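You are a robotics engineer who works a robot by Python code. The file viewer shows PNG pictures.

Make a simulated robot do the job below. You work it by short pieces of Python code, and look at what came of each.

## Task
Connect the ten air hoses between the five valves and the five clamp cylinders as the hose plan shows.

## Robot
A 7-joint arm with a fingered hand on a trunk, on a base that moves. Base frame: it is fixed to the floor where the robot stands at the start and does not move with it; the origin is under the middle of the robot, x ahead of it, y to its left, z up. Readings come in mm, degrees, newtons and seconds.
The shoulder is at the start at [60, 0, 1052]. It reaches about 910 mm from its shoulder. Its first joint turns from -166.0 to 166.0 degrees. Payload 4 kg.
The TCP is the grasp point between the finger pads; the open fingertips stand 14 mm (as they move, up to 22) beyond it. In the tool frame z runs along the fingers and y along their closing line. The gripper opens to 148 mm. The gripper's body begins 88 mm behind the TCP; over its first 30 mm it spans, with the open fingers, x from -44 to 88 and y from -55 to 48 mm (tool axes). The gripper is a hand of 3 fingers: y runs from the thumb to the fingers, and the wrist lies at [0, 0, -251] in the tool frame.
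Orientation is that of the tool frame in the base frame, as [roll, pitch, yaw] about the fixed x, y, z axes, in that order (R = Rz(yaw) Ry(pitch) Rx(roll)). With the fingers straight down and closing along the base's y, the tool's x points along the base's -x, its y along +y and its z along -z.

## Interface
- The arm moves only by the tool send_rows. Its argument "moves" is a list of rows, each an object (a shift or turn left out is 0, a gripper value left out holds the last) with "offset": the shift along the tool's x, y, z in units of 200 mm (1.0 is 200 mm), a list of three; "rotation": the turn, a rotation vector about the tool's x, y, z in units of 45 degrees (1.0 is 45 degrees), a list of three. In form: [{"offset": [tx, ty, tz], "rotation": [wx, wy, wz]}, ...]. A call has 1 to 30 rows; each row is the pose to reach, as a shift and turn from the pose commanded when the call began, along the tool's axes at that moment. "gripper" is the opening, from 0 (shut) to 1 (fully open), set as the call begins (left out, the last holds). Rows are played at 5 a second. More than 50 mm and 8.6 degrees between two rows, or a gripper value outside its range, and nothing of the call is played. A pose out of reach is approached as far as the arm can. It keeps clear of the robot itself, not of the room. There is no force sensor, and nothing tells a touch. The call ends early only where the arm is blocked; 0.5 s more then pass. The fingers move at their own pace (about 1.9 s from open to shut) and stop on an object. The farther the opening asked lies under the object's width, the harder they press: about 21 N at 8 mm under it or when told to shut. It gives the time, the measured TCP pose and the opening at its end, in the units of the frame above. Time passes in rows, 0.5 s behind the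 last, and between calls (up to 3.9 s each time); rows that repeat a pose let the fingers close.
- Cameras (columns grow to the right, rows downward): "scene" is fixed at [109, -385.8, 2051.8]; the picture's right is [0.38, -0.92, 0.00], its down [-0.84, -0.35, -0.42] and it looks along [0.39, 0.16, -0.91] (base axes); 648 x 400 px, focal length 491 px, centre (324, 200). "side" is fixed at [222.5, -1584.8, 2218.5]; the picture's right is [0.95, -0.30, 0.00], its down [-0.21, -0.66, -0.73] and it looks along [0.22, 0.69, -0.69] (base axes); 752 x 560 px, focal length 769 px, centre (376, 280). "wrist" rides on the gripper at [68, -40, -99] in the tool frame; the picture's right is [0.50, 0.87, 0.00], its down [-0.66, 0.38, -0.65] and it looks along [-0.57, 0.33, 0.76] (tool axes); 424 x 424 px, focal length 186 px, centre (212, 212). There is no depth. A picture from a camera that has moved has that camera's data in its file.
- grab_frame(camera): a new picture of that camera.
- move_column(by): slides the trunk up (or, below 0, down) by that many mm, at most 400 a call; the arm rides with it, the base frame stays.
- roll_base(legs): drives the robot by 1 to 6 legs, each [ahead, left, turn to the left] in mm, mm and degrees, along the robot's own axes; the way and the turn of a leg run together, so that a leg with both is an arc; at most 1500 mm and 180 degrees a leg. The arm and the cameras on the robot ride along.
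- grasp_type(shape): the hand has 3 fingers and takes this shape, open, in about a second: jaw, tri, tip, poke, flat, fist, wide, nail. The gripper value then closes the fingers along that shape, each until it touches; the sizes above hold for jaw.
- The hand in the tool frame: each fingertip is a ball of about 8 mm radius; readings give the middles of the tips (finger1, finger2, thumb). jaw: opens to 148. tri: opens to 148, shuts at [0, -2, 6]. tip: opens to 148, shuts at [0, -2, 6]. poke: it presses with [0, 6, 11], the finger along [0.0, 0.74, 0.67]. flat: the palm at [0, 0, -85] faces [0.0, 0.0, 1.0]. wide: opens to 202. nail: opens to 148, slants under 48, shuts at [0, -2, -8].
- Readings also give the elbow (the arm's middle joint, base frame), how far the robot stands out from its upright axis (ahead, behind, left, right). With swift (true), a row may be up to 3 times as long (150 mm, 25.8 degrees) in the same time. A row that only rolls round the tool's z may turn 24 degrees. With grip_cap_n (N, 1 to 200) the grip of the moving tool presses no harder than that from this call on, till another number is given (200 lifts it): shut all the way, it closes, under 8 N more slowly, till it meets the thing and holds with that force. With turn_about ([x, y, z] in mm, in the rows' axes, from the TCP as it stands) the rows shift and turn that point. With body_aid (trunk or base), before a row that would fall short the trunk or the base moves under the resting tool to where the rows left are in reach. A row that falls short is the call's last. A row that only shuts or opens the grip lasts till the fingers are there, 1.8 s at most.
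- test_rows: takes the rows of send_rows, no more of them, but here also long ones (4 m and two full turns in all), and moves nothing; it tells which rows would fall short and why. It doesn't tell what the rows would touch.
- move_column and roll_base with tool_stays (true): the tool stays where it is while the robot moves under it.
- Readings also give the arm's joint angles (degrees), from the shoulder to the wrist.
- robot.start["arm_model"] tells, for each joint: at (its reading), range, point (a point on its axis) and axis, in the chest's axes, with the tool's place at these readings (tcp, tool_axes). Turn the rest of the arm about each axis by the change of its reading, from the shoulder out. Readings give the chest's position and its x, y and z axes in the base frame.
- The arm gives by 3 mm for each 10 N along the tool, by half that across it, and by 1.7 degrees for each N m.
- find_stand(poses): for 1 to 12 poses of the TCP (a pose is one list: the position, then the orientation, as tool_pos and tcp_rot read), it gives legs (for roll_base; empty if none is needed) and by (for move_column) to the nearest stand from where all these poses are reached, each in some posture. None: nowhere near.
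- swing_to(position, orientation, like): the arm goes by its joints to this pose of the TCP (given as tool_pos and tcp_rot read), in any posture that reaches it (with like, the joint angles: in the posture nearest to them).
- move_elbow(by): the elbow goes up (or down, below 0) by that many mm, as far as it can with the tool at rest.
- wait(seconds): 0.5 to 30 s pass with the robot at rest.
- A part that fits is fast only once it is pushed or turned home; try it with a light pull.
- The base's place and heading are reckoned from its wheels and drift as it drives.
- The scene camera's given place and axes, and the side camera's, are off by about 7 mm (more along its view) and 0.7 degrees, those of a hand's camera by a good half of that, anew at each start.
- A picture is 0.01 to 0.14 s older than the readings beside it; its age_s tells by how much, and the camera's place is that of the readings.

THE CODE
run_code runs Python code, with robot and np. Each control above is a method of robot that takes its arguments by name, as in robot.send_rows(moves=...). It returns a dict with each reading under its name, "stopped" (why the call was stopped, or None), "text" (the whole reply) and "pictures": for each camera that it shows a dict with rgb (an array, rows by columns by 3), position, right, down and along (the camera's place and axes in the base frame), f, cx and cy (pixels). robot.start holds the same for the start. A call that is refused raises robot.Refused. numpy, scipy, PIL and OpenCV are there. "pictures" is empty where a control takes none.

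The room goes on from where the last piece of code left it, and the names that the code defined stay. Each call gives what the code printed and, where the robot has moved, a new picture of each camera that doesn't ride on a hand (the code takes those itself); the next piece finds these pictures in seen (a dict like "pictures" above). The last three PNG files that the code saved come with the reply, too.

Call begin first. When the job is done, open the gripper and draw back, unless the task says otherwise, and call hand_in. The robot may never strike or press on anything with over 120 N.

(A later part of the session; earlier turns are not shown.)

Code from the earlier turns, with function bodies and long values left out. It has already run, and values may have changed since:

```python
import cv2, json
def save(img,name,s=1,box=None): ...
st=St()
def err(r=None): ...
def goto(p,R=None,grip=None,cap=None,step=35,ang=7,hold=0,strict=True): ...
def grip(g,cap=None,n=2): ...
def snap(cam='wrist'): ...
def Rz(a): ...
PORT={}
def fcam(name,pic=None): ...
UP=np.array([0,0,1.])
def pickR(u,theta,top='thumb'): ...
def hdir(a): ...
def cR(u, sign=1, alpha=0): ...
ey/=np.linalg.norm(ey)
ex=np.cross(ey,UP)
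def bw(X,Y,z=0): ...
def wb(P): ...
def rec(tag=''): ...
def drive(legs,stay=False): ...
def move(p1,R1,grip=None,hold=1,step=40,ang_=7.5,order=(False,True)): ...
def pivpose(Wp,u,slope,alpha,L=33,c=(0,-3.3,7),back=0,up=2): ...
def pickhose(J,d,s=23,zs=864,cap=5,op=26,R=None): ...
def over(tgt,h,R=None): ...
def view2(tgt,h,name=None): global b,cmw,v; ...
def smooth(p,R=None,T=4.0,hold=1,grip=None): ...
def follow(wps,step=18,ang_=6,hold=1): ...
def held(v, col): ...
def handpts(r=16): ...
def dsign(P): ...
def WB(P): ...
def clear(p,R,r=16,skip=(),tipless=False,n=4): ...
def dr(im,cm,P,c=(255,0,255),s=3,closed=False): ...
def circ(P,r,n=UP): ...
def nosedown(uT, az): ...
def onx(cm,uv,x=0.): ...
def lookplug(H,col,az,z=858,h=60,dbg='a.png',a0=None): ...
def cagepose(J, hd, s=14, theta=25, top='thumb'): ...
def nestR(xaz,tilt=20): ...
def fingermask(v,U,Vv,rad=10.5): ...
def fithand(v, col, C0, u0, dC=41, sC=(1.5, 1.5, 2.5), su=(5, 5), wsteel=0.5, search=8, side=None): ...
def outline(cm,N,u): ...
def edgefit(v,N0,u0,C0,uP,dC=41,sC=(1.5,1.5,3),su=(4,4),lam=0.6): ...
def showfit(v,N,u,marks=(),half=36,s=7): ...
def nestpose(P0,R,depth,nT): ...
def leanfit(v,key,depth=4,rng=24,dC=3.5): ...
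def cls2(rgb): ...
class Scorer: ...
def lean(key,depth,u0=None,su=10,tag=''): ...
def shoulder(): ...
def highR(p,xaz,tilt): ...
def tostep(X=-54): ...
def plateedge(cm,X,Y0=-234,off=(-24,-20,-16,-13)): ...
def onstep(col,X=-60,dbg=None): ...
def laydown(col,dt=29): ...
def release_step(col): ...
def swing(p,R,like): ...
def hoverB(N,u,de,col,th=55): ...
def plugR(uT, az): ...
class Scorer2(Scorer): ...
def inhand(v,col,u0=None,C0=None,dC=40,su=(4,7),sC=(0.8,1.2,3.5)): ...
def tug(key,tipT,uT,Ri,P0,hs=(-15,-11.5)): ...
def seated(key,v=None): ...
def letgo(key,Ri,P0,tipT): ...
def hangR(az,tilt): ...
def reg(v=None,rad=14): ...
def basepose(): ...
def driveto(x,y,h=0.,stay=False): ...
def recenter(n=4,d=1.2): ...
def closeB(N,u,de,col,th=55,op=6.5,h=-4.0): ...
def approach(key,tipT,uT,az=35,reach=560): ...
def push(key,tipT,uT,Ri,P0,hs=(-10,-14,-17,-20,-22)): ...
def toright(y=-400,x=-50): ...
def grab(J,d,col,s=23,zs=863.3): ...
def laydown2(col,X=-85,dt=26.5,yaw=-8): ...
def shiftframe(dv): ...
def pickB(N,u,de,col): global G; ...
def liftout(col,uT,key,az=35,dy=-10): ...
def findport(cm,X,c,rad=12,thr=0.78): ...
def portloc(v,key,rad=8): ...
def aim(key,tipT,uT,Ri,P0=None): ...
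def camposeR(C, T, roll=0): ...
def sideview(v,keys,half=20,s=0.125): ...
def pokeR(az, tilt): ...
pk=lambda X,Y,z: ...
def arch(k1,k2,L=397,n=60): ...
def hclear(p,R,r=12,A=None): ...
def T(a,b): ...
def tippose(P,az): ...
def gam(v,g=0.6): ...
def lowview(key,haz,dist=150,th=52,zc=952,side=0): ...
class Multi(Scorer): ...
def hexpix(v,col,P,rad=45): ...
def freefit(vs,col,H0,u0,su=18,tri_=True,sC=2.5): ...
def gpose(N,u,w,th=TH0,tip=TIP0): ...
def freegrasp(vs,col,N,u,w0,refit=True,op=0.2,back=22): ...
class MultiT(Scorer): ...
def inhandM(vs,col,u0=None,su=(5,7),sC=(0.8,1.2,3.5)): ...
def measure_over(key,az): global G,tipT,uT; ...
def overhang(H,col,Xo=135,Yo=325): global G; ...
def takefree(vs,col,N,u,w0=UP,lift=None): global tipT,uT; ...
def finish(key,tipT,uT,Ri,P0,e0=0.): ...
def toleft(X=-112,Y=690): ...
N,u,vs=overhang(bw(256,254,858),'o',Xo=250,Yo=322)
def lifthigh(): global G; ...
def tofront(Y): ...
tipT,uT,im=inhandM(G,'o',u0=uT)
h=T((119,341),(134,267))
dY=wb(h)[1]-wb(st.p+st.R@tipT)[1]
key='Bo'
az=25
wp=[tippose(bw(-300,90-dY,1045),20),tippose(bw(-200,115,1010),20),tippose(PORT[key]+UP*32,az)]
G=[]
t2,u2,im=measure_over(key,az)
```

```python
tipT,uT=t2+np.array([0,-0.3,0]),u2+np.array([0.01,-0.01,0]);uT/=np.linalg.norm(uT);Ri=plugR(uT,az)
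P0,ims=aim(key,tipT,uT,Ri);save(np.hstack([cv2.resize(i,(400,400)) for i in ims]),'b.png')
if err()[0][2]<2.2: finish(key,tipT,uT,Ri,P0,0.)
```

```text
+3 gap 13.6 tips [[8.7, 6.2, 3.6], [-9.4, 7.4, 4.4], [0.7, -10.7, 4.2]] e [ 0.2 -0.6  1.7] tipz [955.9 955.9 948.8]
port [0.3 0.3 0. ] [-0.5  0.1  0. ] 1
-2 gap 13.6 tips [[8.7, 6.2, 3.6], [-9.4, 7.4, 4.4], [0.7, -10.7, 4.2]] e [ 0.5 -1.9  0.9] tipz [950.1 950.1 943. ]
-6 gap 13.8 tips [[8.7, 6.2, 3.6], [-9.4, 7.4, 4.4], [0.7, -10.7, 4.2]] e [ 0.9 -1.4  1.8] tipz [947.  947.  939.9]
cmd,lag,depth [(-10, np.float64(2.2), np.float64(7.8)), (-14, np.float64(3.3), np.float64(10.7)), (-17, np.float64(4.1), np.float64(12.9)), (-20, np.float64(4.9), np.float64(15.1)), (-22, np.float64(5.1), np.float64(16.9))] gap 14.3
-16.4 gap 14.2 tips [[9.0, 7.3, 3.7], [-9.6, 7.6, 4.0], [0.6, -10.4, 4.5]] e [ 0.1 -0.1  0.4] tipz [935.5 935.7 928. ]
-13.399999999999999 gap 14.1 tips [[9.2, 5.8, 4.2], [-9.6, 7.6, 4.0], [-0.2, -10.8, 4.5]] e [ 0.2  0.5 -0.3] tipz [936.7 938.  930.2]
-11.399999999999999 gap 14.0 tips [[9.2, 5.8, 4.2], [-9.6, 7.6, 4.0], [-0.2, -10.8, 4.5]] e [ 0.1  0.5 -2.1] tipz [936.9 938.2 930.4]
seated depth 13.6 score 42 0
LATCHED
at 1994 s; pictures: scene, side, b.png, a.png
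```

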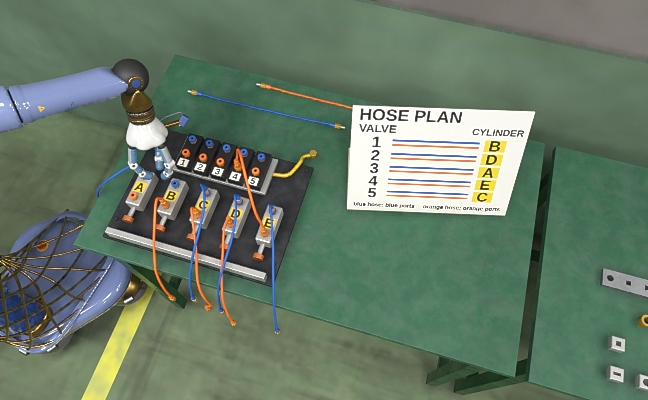

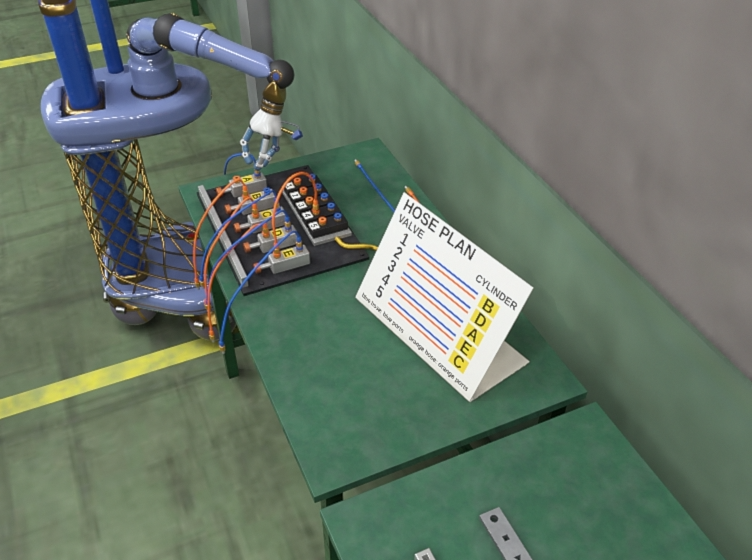

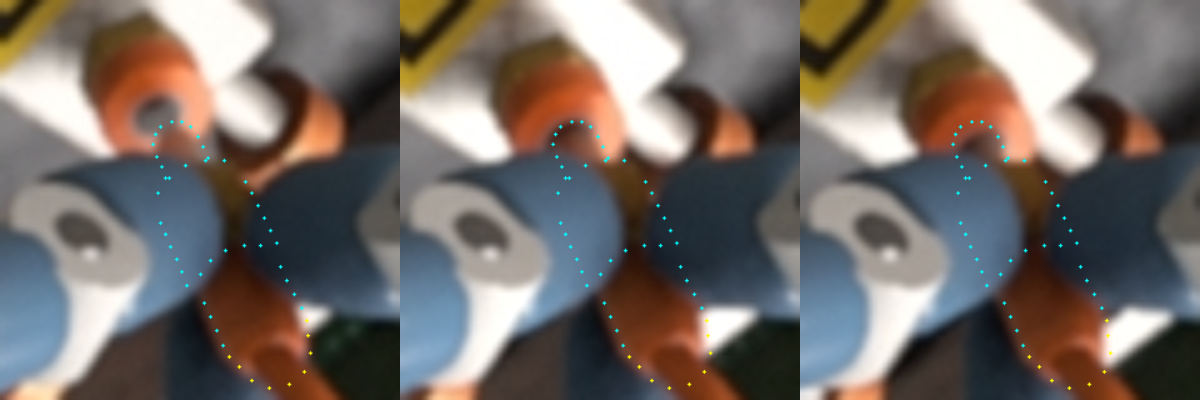

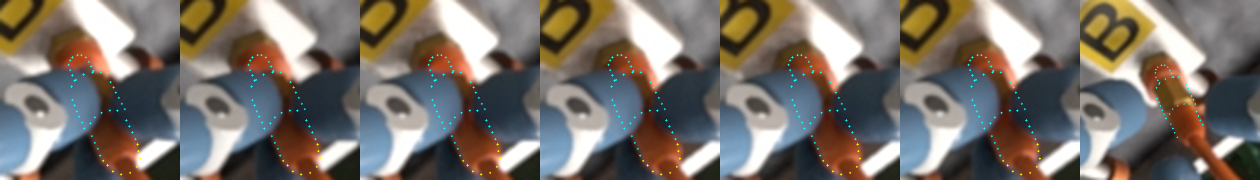

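```python
toleft(-30,675)
N,u,vs=overhang(bw(224,185,858),'b',Xo=215,Yo=322)
```

```text
base [459.9, 775.3, -1.0]
swing [49.8, 18.2, -27.3, 100.7, 9.3, 63.4, -66.9] (array([-0.5,  0.8,  1.2]), array([ 0.2, -0.1,  0.2]))
recenter [ 0.7 -0.4  1.7] [-0.11, -0.01, -0.07]
reg n 3 [ 3.3  1.8 -0.5] [0.05, -0.04, -0.01] T -0.78 [-4.1 13.9  0. ]
N [767.9 353.4 858. ] u 97.2 cost 190 hose 98.1 0.88
[223.1 206.  858. ] [223.5 159.5 858. ]
down gap 26.5 tips [[17.4, 10.1, 6.2], [-17.6, 10.0, 5.9], [-0.1, -21.6, 6.1]] e [ 0.9 -0.   1.1] tipz [858.3 858.7 858.6]
shut gap 0.0 tips [[11.2, 7.2, 7.2], [-8.1, 7.2, 6.0], [0.9, -8.6, 7.9]] e [ 0.6 -0.9  3.4] tipz [859.7 860.9 859. ]
up gap 0.0 tips [[11.2, 7.2, 7.2], [-8.1, 7.2, 6.0], [0.9, -8.6, 7.9]] e [ 0.6  0.3 -0.3] tipz [866.  867.2 865.3]
held 0.9880560636520386
rel gap 29.6 tips [[20.2, 11.3, 6.1], [-20.0, 11.3, 5.9], [1.0, -23.0, 6.1]] e [-0.1 -0.3  0.3] tipz [888.1 888.4 888.3]
v2 gap 29.6 tips [[20.2, 11.3, 6.1], [-19.6, 11.5, 6.1], [1.0, -23.0, 6.1]] e [-0.1  1.   0.5] tipz [870.8 871.  882.6]
hex px [([229.0, 107.0], 369), None]
free tip [207.4 376.4 796.3] az 99.7 dip 42.0 x [-3.7 -0.1 -6.3  1.4 -4.4] score 135
at 2028 s; pictures: scene, side, c.png, a.png
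```

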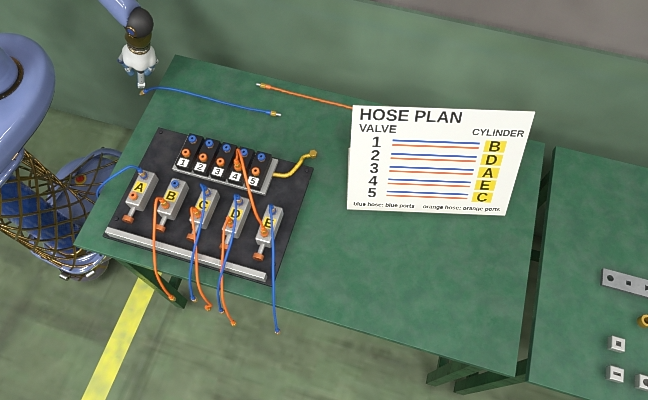

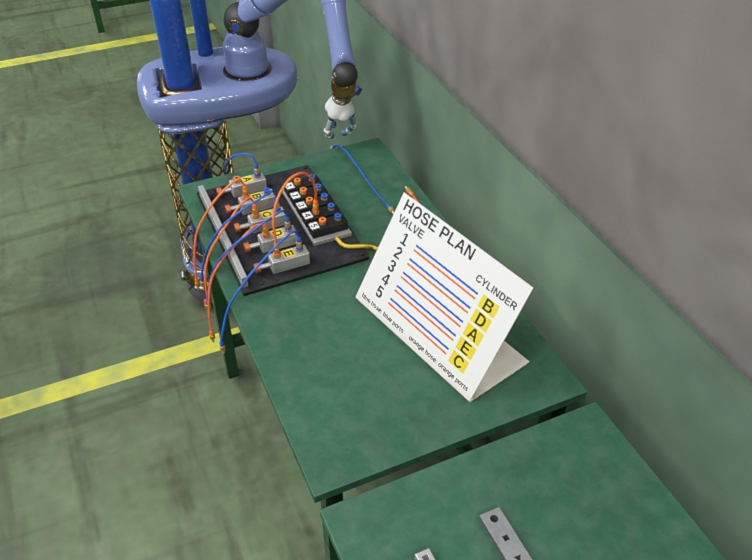

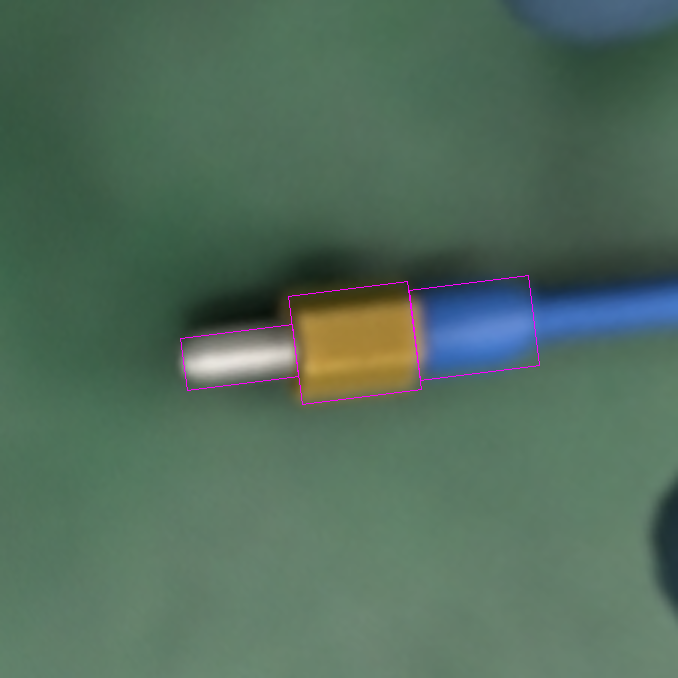

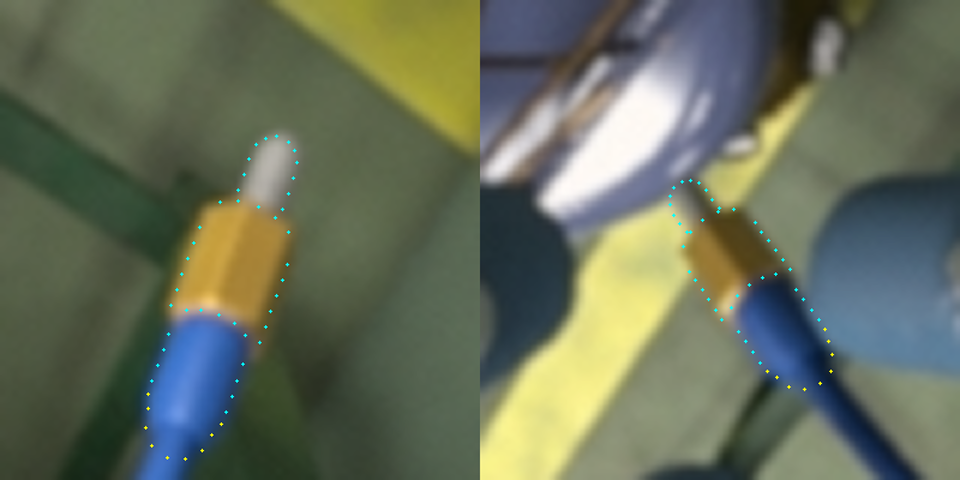

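```python
takefree(vs,'b',N,u)
```

```text
free tip [207.4 376.4 796.1] az 99.7 dip 42.0 x [-0.   0.  -0.2  0.  -0. ] score 137
[208.7 352.2 823.7] [('bench', 1.8), ('plate', 103.9)]
near gap 29.6 tips [[20.2, 11.3, 6.1], [-19.6, 11.5, 6.1], [1.0, -23.0, 6.1]] e [0.5 1.5 1.9] tipz [833.2 833.1 842.1]
free tip [207.5 376.1 796.3] az 98.8 dip 42.5 x [-0.2 -0.2  0.4 -0.8 -0.4] score 184
at gap 29.6 tips [[20.2, 11.3, 6.1], [-19.6, 11.5, 6.1], [1.0, -23.0, 6.1]] e [0.3 1.1 2.4] tipz [817.9 817.7 826.6]
at [  0.9 -15.7  33.5] [0.03, -0.54, 0.84] [0.3 0.4 0.4 1.5 0.5] 73
shut gap 12.5 tips [[9.6, 5.5, 4.3], [-11.4, 5.2, 3.9], [0.4, -9.9, 3.8]] e [0.4 1.2 2. ] tipz [820.7 821.1 825.1]
up gap 11.7 tips [[9.8, 5.6, 4.9], [-11.4, 5.7, 5.4], [0.4, -9.9, 3.8]] e [0.6 0.6 1. ] tipz [869.  868.5 874.1]
inhand tip [ -1.6 -11.6  36.6] u [-0.0, -0.39, 0.92] x [-0.7 -0.8 -1.2 -0.3  4.8] score 45
at 2037 s; pictures: scene, side, c.png, a.png, b.png
```

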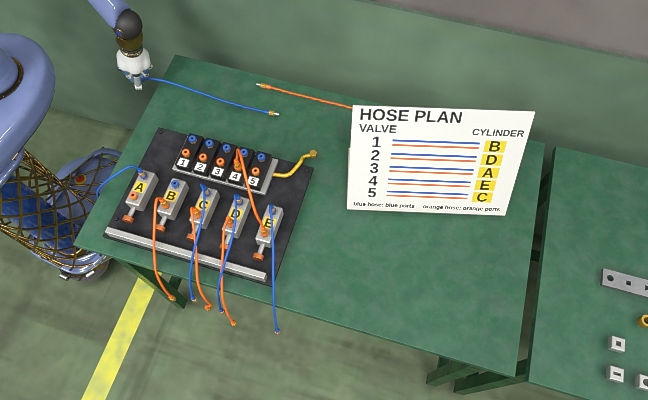

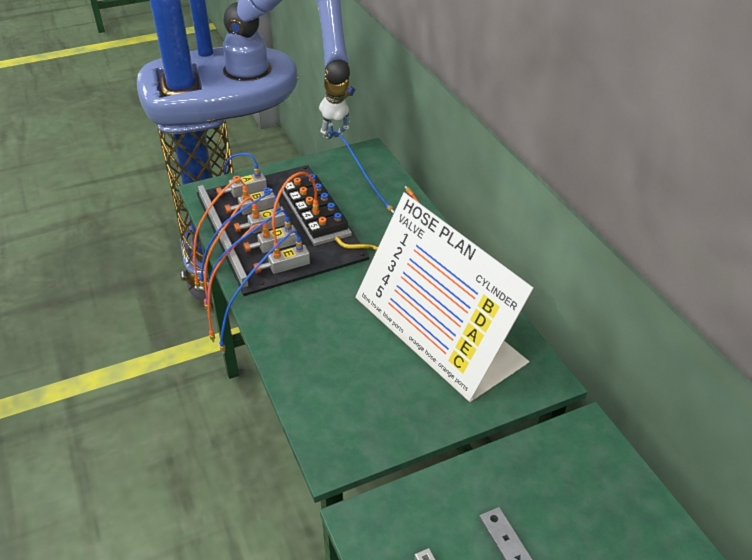

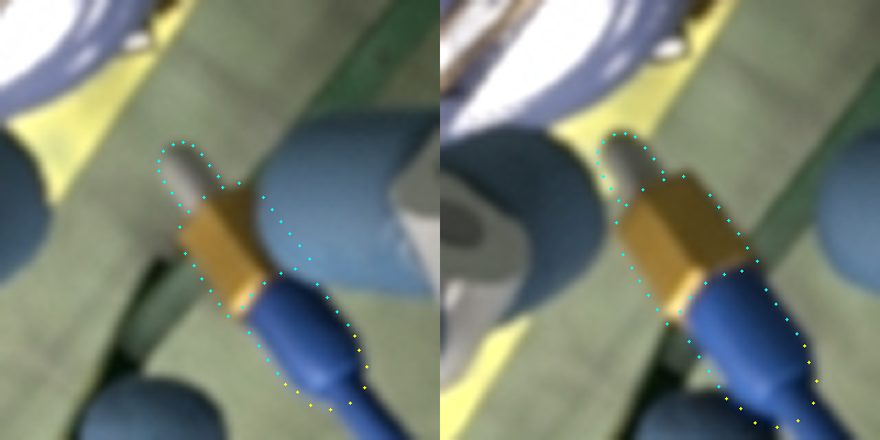

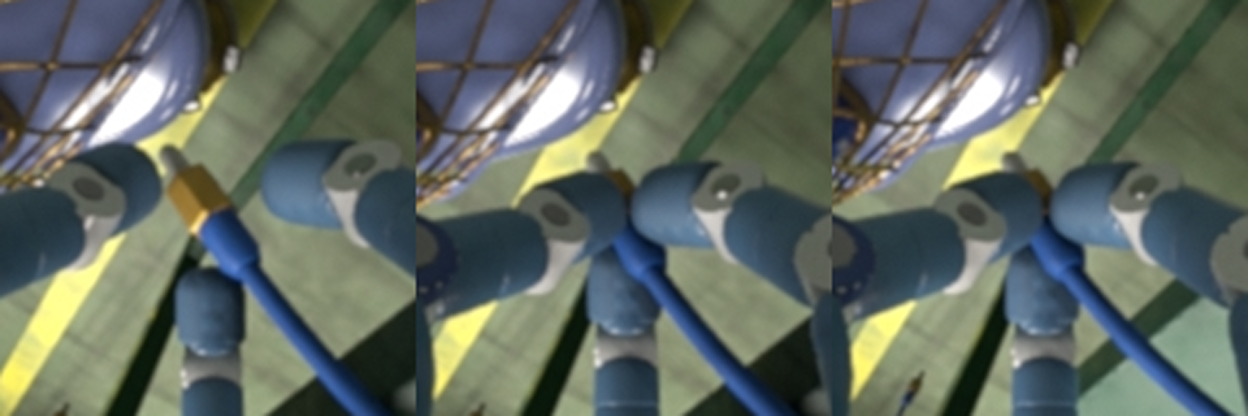

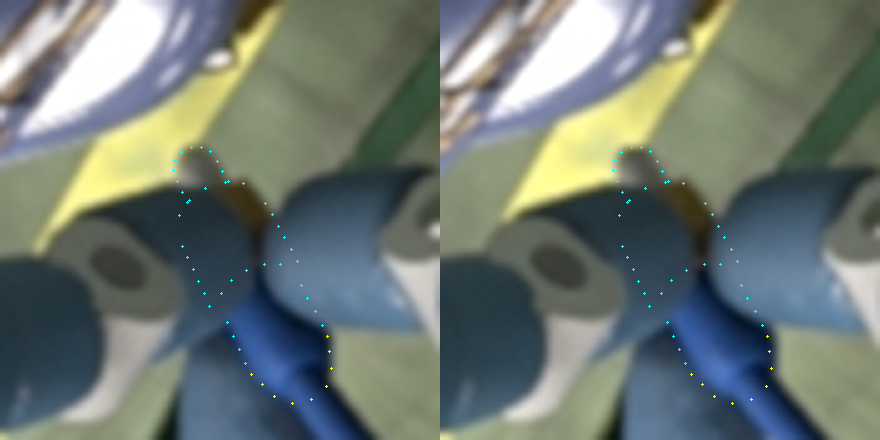

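```python
def lifthigh():
    global G
    X0=wb(st.p)[0];G=[]
    wp=[(bw(X0,335,960),pickR(ey,12)),(bw(X0,270,1120),hangR(97,8)),(bw(X0-10,235,1290),hangR(97,24))]
    follow(wp,step=16,ang_=4,hold=0)
    smooth(bw(110,280,1365),hangR(75,26),T=2.5,hold=0);rec('a')
def tofront(Y):
    b,_=basepose();d=bw(-330,660,0)-b;drive([[float(d[0]),float(d[1]),0]]);rec('b');print(wb(st.p),st.last['joint angles'])
    smooth(bw(-420,270,1345),hangR(40,26),T=3.0,hold=0);rec('c')
    smooth(bw(-420,max(Y,200),1090),hangR(25,26),T=2.5,hold=0);rec('d')
    smooth(bw(-410,Y,1080),hangR(25,26),T=1.6,hold=2);rec('e');print(st.last['joint angles'])
lifthigh();tofront(200)
tipT,uT,im=inhandM(G,'b',u0=uT);save(im,'a.png')
```

```text
a gap 12.1 tips [[9.8, 5.6, 4.9], [-11.4, 5.7, 5.4], [0.3, -10.5, 4.2]] e [-0.4 -0.6  1.4] tipz [1364.4 1364.  1358. ]
base [162.9, 740.2, -0.7]
b gap 11.7 tips [[9.8, 5.6, 4.9], [-11.4, 5.7, 5.4], [-0.2, -10.5, 4.8]] e [0. 0. 0.] tipz [1363.8 1363.4 1356.9]
[-187.8  281.9 1365.8] [-2.3, -12.7, -47.7, 86.4, -30.8, 87.3, 54.7]
c gap 11.7 tips [[10.5, 6.4, 4.8], [-12.0, 6.4, 4.3], [-0.2, -10.5, 4.8]] e [ 2.3 -0.5  0.9] tipz [1344.4 1344.8 1337. ]
d gap 11.7 tips [[9.5, 5.2, 4.0], [-12.0, 6.4, 4.3], [-0.2, -10.5, 4.8]] e [ 1.6 -1.   0.8] tipz [1089.5 1089.7 1081.9]
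e gap 11.8 tips [[9.5, 5.2, 4.0], [-10.9, 6.2, 3.8], [-0.2, -10.5, 4.8]] e [ 0.5 -2.   0.6] tipz [1079.3 1079.9 1071.7]
[-46.9, -30.4, -120.3, 106.5, -59.3, 64.7, 105.7]
inhand tip [ -2.1 -11.5  37.2] u [-0.03, -0.4, 0.92] x [-0.1 -0.3 -0.8 -1.7 -0.2] score 65
at 2063 s; pictures: scene, side, a.png
```

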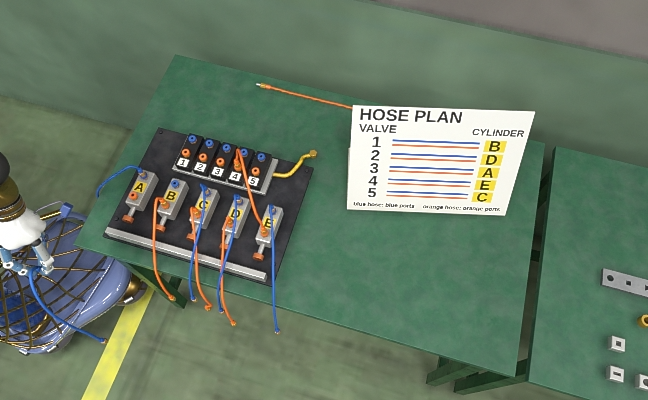

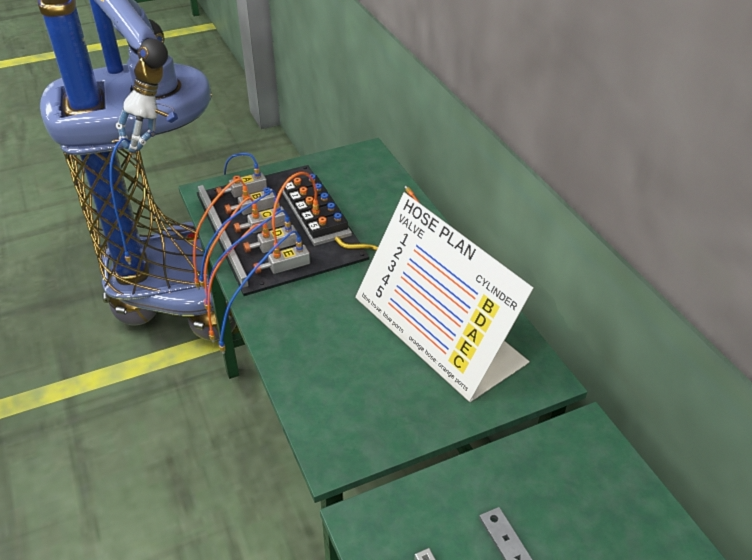

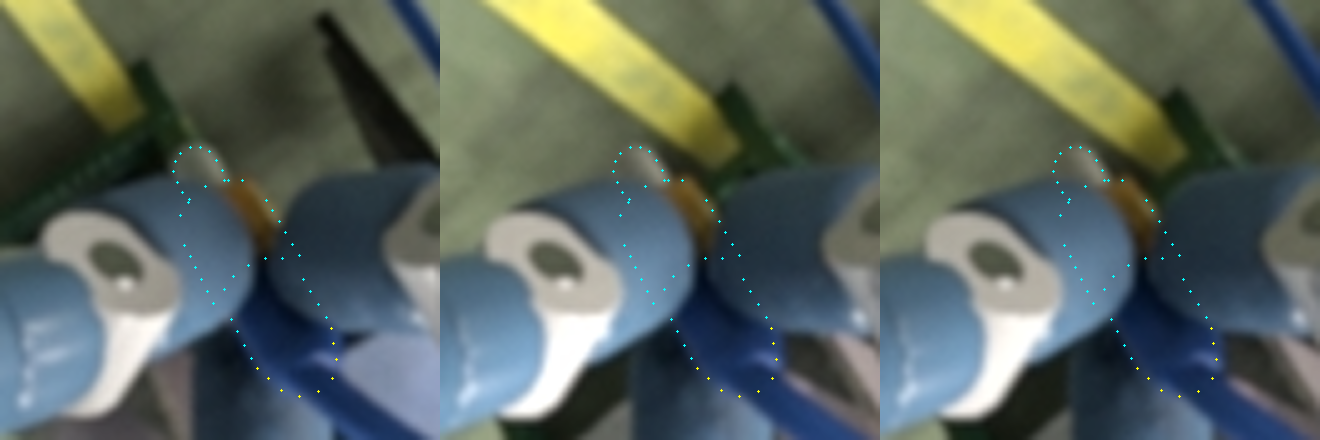

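```python
cs=fcam('scene',seen['scene']);cd=fcam('side',seen['side'])
h=T((105,342),(129,264));dY=wb(h)[1]-wb(st.p+st.R@tipT)[1];print(dY)
key='Bb';az=5
goto(*tippose(bw(-420,165,1045),12),step=12,hold=0)
b,_=basepose();d=bw(-190,650,0)-b;drive([[float(d[0]),float(d[1]),0]])
wp=[tippose(bw(-170,140,1040),8),tippose(bw(-100,115,1000),az),tippose(PORT[key]+UP*32,az)]
for p,R in wp: print(hclear(p,R),clear(p,R,12,n=2))
follow(wp,step=12,ang_=5,hold=2);G=[];rec('near');print(st.last['joint angles'])
t2,u2,im=measure_over(key,az);save(im,'a.png')
save(G[-1]['rgb'],'b.png',2);print(portloc(G[-1],key,rad=14),PORT[key])
```

```text
[-508.3  167.8  717.1] [0.0, 0.0]
-32.30312364377903
base [301.1, 726.9, -0.9]
{'4o': 161} [('plugBo', 117.3), ('plugAb', 126.5)]
{'4o': 106} [('plugBo', 89.3), ('plugAb', 89.5)]
{'4o': 62} [('pBb', 51.6), ('plugBo', 53.3)]
near gap 11.8 tips [[9.5, 5.2, 4.0], [-10.9, 6.2, 3.8], [-0.2, -10.5, 4.8]] e [ 0.8 -0.8  1.3] tipz [987.  986.9 979.7]
[-83.7, -57.7, -127.6, 76.5, -64.5, 83.1, 138.0]
mean err [ 0.7 -0.5  1.4]
inhand tip [ -3.7 -12.2  37. ] u [-0.07, -0.41, 0.91] x [-0.4 -0.4 -0.6 -2.3 -0.8] score 48
(array([467.1, 201.1, 916.6]), 3) [465.4 201.5 916.3]
at 2081 s; pictures: scene, side, a.png, b.png
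```

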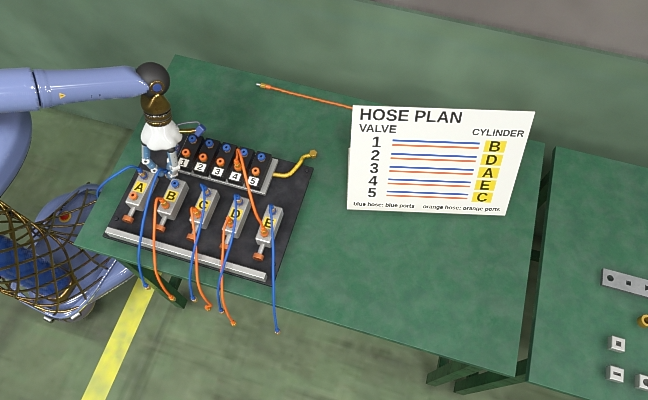

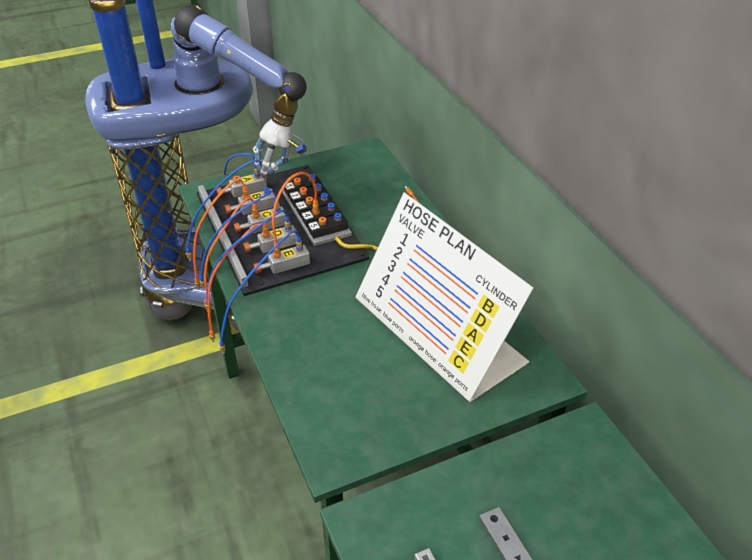

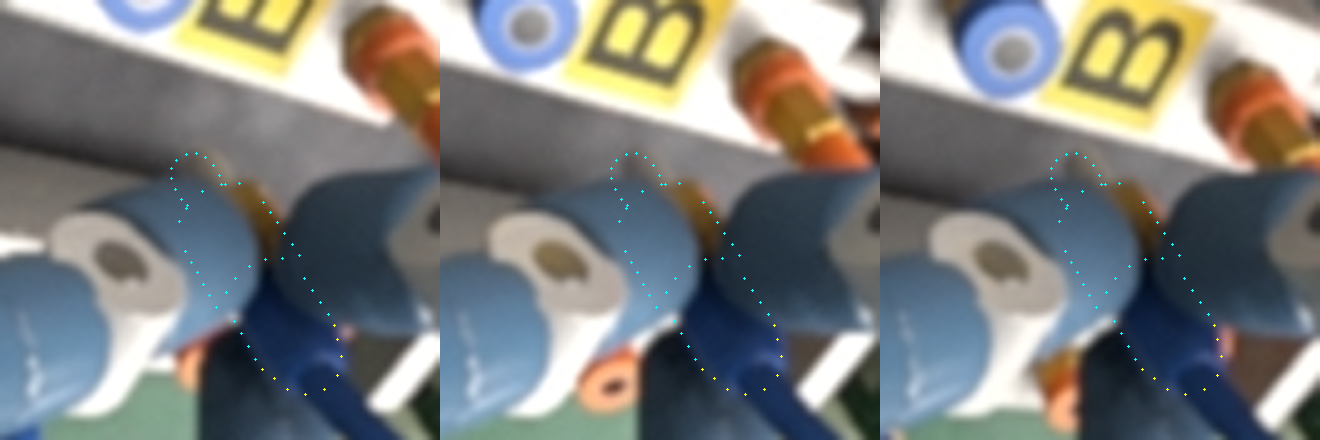

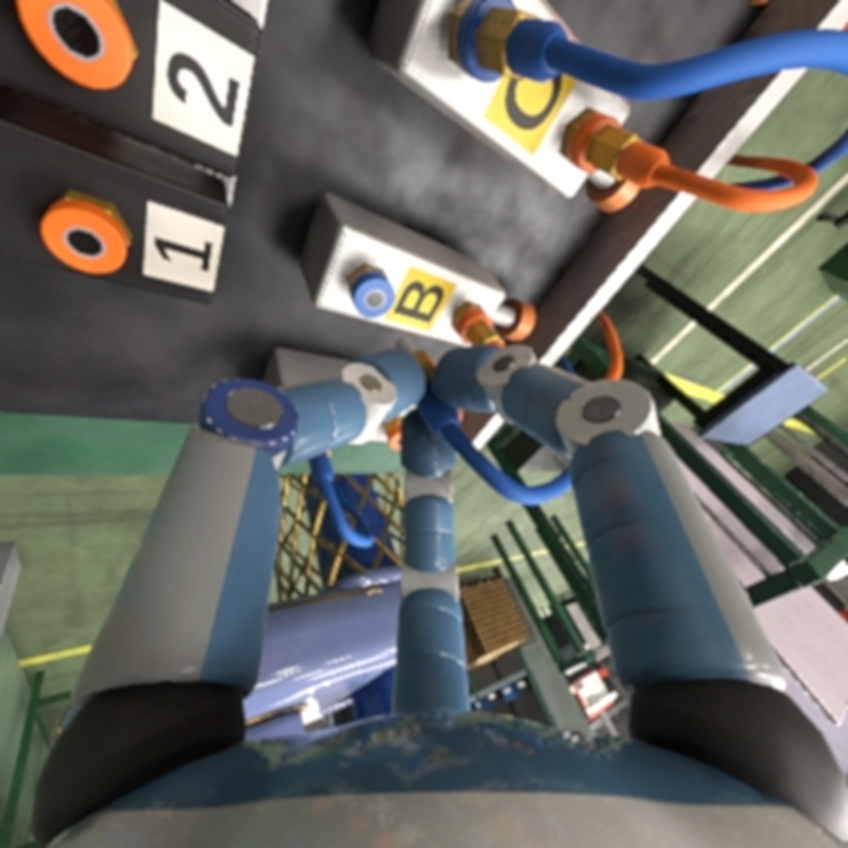

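```python
Ri=plugR(uT,az)
P0,ims=aim(key,tipT,uT,Ri);save(np.hstack([cv2.resize(i,(400,400)) for i in ims]),'b.png')
if err()[0][2]<2.2: finish(key,tipT,uT,Ri,P0,0.)
```

```text
+3 gap 11.7 tips [[9.5, 5.2, 4.0], [-10.9, 6.2, 3.8], [-0.2, -10.5, 4.8]] e [ 0.7  0.3 -0.1] tipz [956.4 956.3 949.1]
-2 gap 11.7 tips [[9.5, 5.2, 4.0], [-10.9, 6.2, 3.8], [-0.2, -10.5, 4.8]] e [ 1.   0.6 -1.1] tipz [950.4 950.3 943.1]
-6 gap 11.9 tips [[9.5, 5.2, 4.0], [-10.9, 6.2, 3.8], [-0.3, -10.7, 3.9]] e [ 1.9 -0.3 -0.1] tipz [947.4 947.3 940.9]
cmd,lag,depth [(-10, np.float64(1.5), np.float64(8.5)), (-14, np.float64(2.8), np.float64(11.2)), (-17, np.float64(4.5), np.float64(12.5)), (-20, np.float64(2.7), np.float64(17.3)), (-22, np.float64(3.7), np.float64(18.3))] gap 12.5
cmd,lag,depth [(-24, np.float64(5.3), np.float64(18.7))] gap 12.9
-18.2 gap 11.8 tips [[8.6, 5.8, 4.6], [-10.9, 7.0, 4.7], [-0.2, -9.0, 4.3]] e [1.9 0.3 1.7] tipz [936.6 936.4 930.8]
-15.2 gap 11.7 tips [[7.8, 5.0, 4.2], [-11.0, 6.5, 4.1], [0.2, -9.6, 4.7]] e [ 1.6  0.3 -1.3] tipz [936.7 936.7 930.2]
-13.2 gap 12.4 tips [[9.6, 5.0, 4.9], [-11.0, 6.5, 4.1], [-0.2, -11.0, 4.8]] e [-0.   0.  -3.3] tipz [936.1 936.7 929.6]
seated depth 13.5 score 38 0
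LATCHED
at 2105 s; pictures: scene, side, b.png, a.png
```

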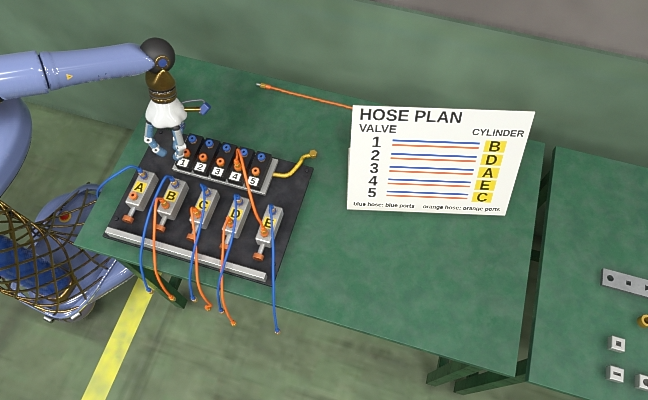

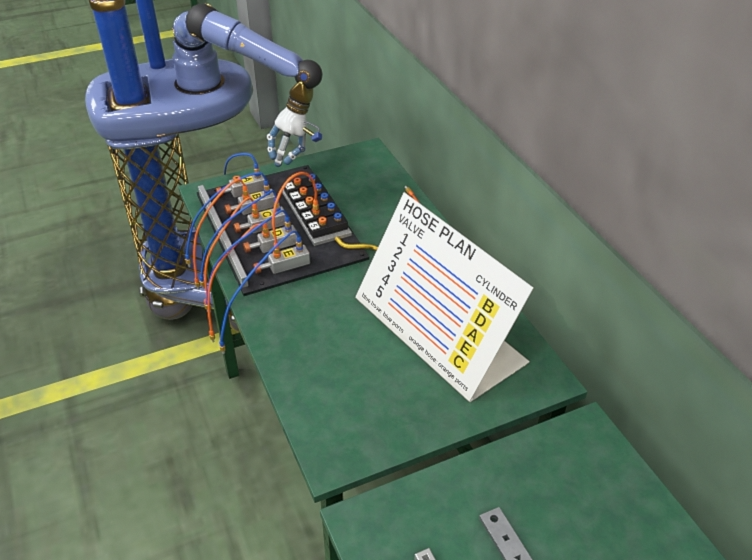

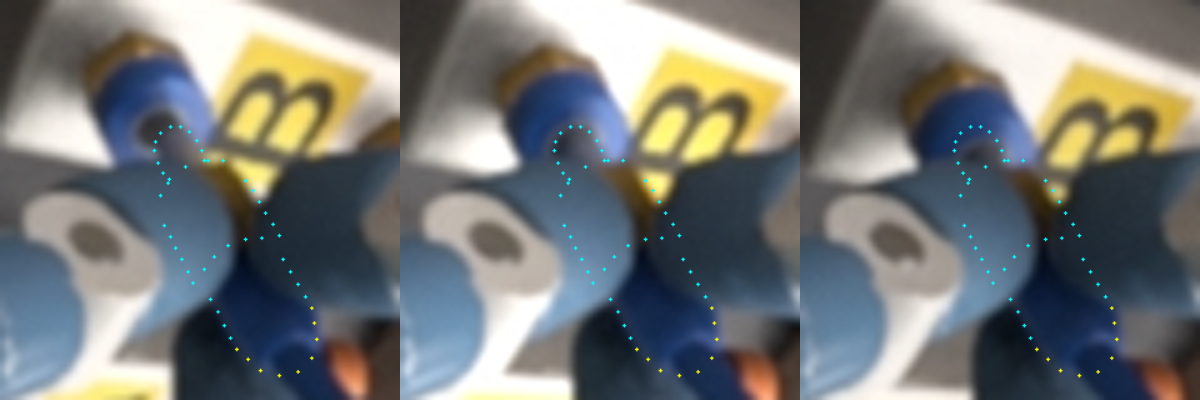

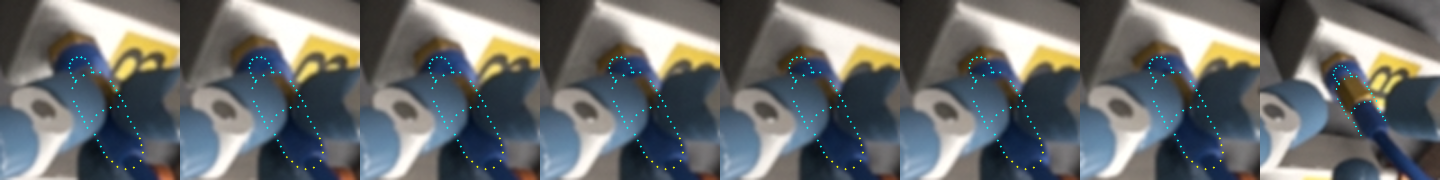

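```python
goto(st.p+UP*(1150-st.p[2])+ey*60,st.R,step=25,hold=0)
b,_=basepose();d=bw(-60,780,0)-b;drive([[float(d[0]),float(d[1]),0]])
b,_=basepose();swing(b+np.array([90,-440,1230.]),cR(hdir(20),1),[80,10,0,100,0,70,-20]);print(st.last['stands out'])
```

```text
base [414.6, 881.6, -0.1]
swing [82.7, 13.4, -2.7, 81.6, 0.7, 84.9, -16.4] (array([-0.3,  0.8,  4.5]), array([-0.2, -0.2, -0.1]))
[261.0, 326.0, 317.0, 492.0]
at 2114 s; pictures: scene, side
```

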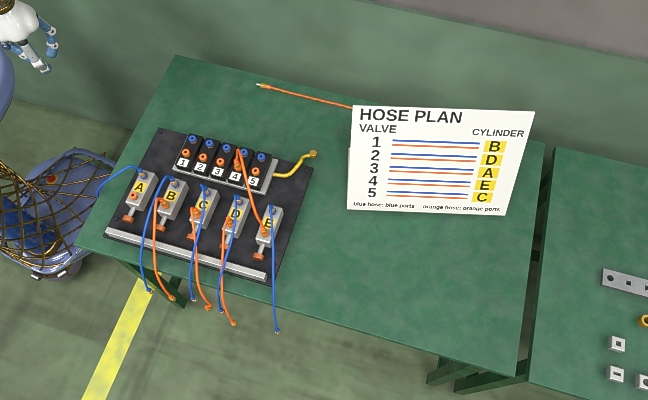

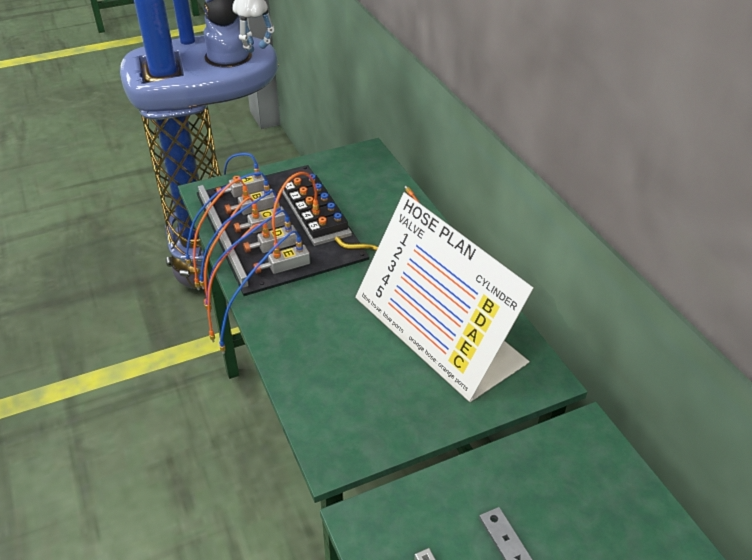

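```python
drive([[0,0,-83.0]]);print(basepose(),wb(basepose()[0]))
def driveB(X,Y,stay=False):
    b,h=basepose();d=Rz(-h)@(bw(X,Y,0)-b);drive([[float(d[0]),float(d[1]),0]],stay)
b,h=basepose();swing(b+hdir(h)*480+UP*1170,cR(hdir(20),1),[0,15,0,95,0,70,-30])
driveB(80,640)
goto(bw(30,150,1030),cR(hdir(60),1),hold=1);recenter();v=snap();save(v['rgb'],'a.png',2);reg(v,rad=30);print(st.last['joint angles'],wb(basepose()[0]),basepose()[1])
```

```text
base [415.4, 880.5, -81.5]
(array([421.4, 889.1,   0. ]), np.float64(-82.27552763824698)) [-59.4 778.    0. ]
swing [-8.6, 11.2, -9.6, 95.2, 1.8, 73.7, -13.8] (array([-0.7, -0.3,  3.3]), array([-0.1,  0.2,  0. ]))
base [568.4, 765.0, -81.5]
recenter [-0.2  0.3  0.6] [0.1, -0.32, -0.08]
reg n 5 [-12.6  -5.   -1.1] [0.03, -0.04, -1.2] T -1.61 [-21.6  17.8   0. ]
[3.3, 21.9, -5.3, 105.4, 2.8, 52.9, -62.3] [ 71.7 639.9   0. ] -83.11257022565333
at 2128 s; pictures: scene, side, a.png
```

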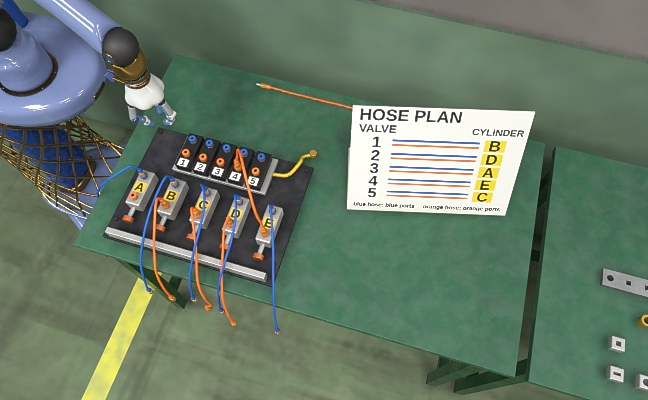

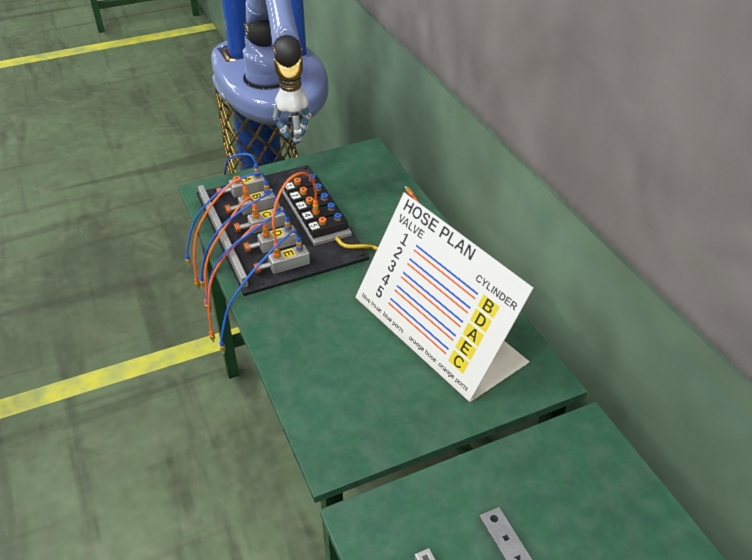

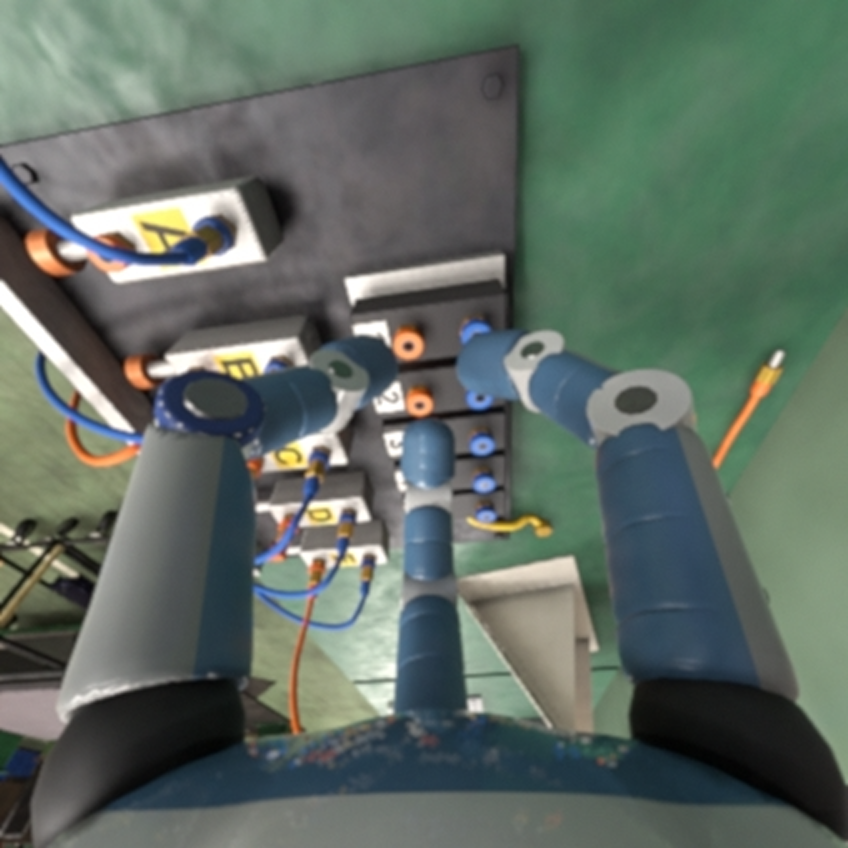

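```python
driveB(90,590,stay=True);recenter()
move(bw(250,60,990),cR(hdir(75),1),grip=0.3,hold=0)
G=[];N,u,J,d,v=lookplug(bw(307,-5,858),'o',75,dbg='c.png');print(wb(N),wb(J),st.last['joint angles'],wb(np.array(st.last['elbow'])))
pickhose(J,d,s=23,zs=863.5);goto(st.p+UP*10,st.R,step=4,hold=1);rec('up');print('held',held(G[-1],'o'));save(G[-1]['rgb'],'b.png',2)
```

```text
base [591.3, 713.8, -81.7]
recenter [ 0.3 -0.6  1.6] [0.02, -0.01, 0.08]
N [875.6 175.8 858. ] u 97.8 cost 83 hose 97.2 0.99
[309.7  17.2 858. ] [310.6 -29.3 858. ] [-19.3, 60.1, 3.7, 59.0, -3.8, 61.3, -45.3] [ 207.   242.7 1295.1]
down gap 24.4 tips [[18.4, 10.1, 5.6], [-18.3, 8.9, 6.3], [0.0, -20.9, 5.8]] e [0.7 0.4 2. ] tipz [859.8 859.3 859.7]
shut gap 0.0 tips [[9.1, 6.1, 7.2], [-9.5, 6.9, 6.1], [-0.5, -9.8, 7.0]] e [ 1.6 -1.3  2.6] tipz [858.8 860.1 859.1]
up gap 0.0 tips [[9.1, 6.1, 7.2], [-7.6, 5.8, 7.8], [-0.5, -9.8, 7.0]] e [ 0.9 -0.8 -0.5] tipz [865.8 865.2 866. ]
held 0.9998730421066284
at 2142 s; pictures: scene, side, c.png, b.png
```

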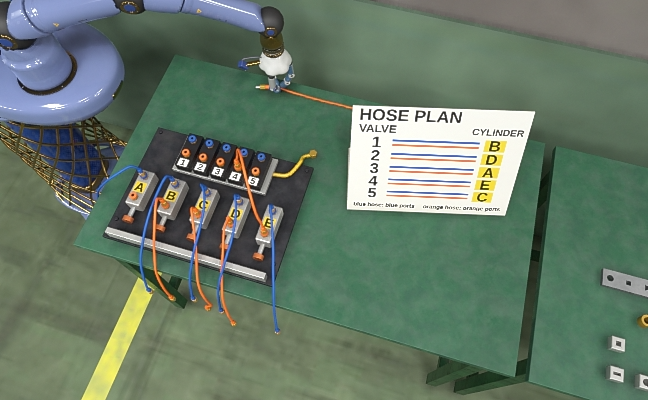

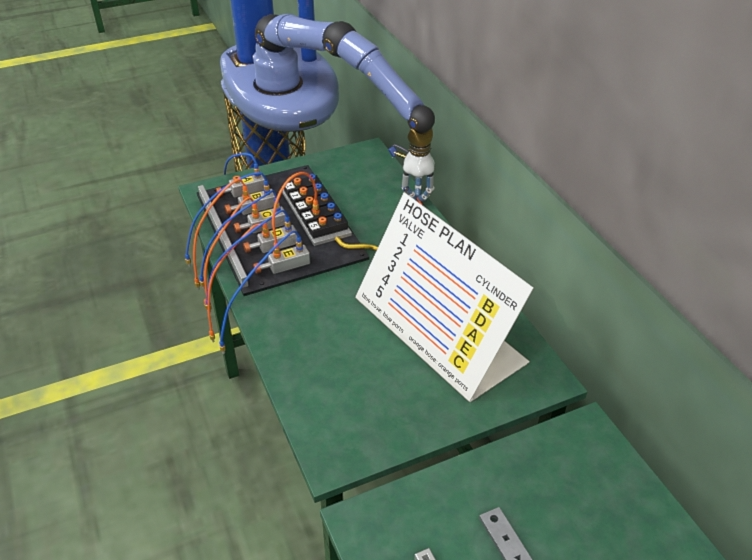

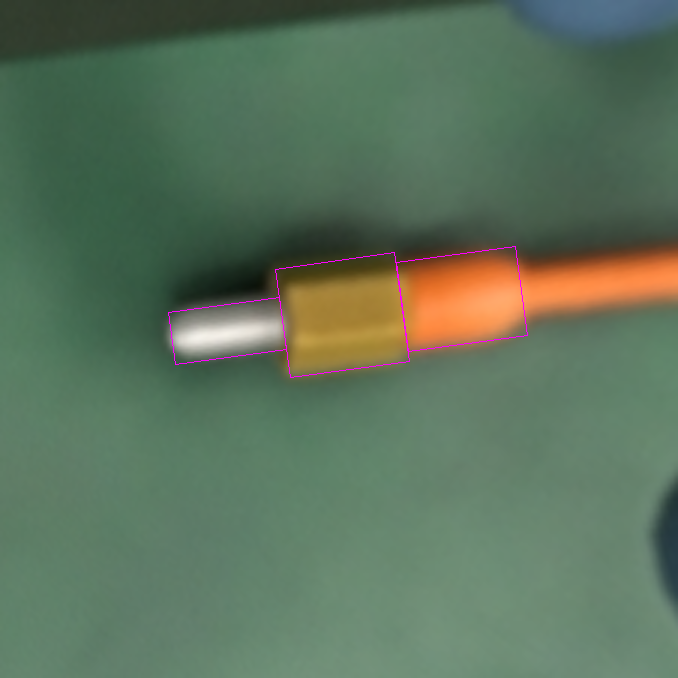

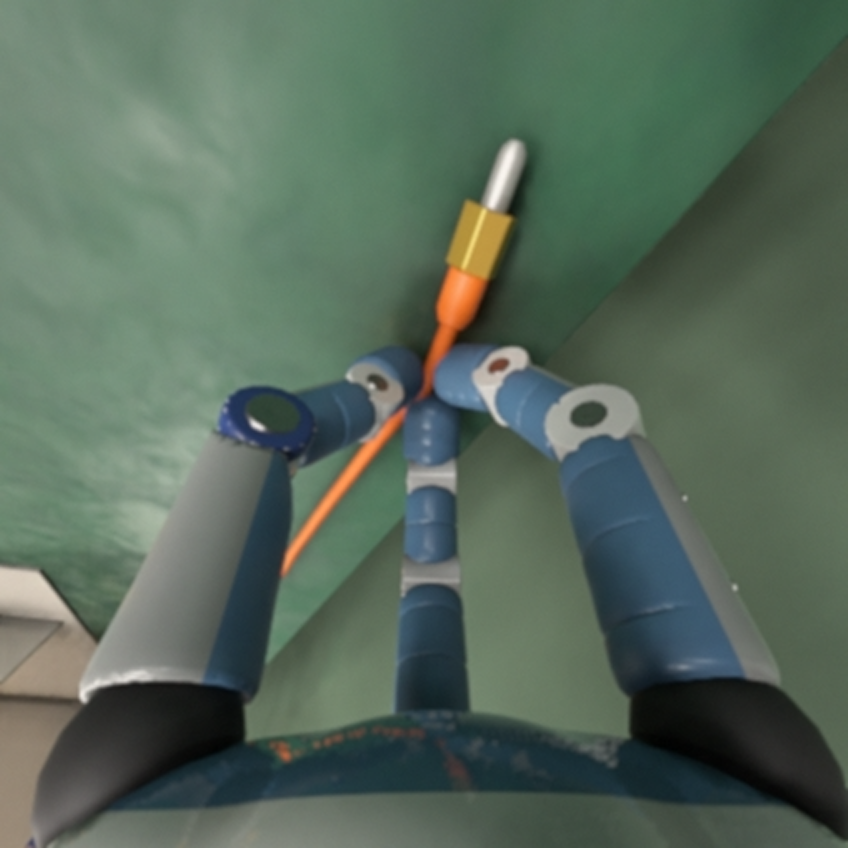

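```python
X0,Y0,z0=wb(st.p);R2=cR(ey,1);Xo,Yo=215,319
follow([(bw(275,110,z0+2),cR(Rz(6)@ey,1))],step=12,hold=0)
driveB(40,770);print(wb(st.p))
follow([(bw(Xo,Yo,z0-2),R2)],step=10,hold=1);goto(bw(Xo,Yo,859),R2,step=3,hold=1);col='o'
grip(0.2,n=5);goto(st.p+UP*35,R2,step=8,hold=3);rec('rel');v1=G[-1]
H0=bw(Xo-6,Yo+40,814);dip=np.radians(40);u0=ey*np.cos(dip)-UP*np.sin(dip)
move(H0+UP*62-ey*5+ex*12,pickR(ey,20),hold=2,order=(False,));rec('v2');v2=G[-1]
N,u,im=freefit([v1,v2],col,H0,u0,sC=4);save(im,'a.png',1.2);vs=[v1,v2]
```

```text
base [523.0, 894.9, -81.7]
[227.4 291.4 874.4]
rel gap 29.7 tips [[19.5, 11.0, 5.9], [-20.4, 12.3, 5.4], [-0.1, -22.0, 5.8]] e [-0.1 -0.8  3.9] tipz [892.  892.5 892.2]
v2 gap 29.7 tips [[19.5, 11.0, 5.9], [-20.4, 12.3, 5.4], [-0.1, -22.0, 5.8]] e [-0.8 -0.6  2.5] tipz [869.3 869.1 880.5]
hex px [([224.0, 100.0], 368), None]
free tip [201.  374.  790.1] az 102.7 dip 44.8 x [-6.1 -1.9 -7.7  3.3 -5.7] score 140
at 2170 s; pictures: scene, side, a.png
```

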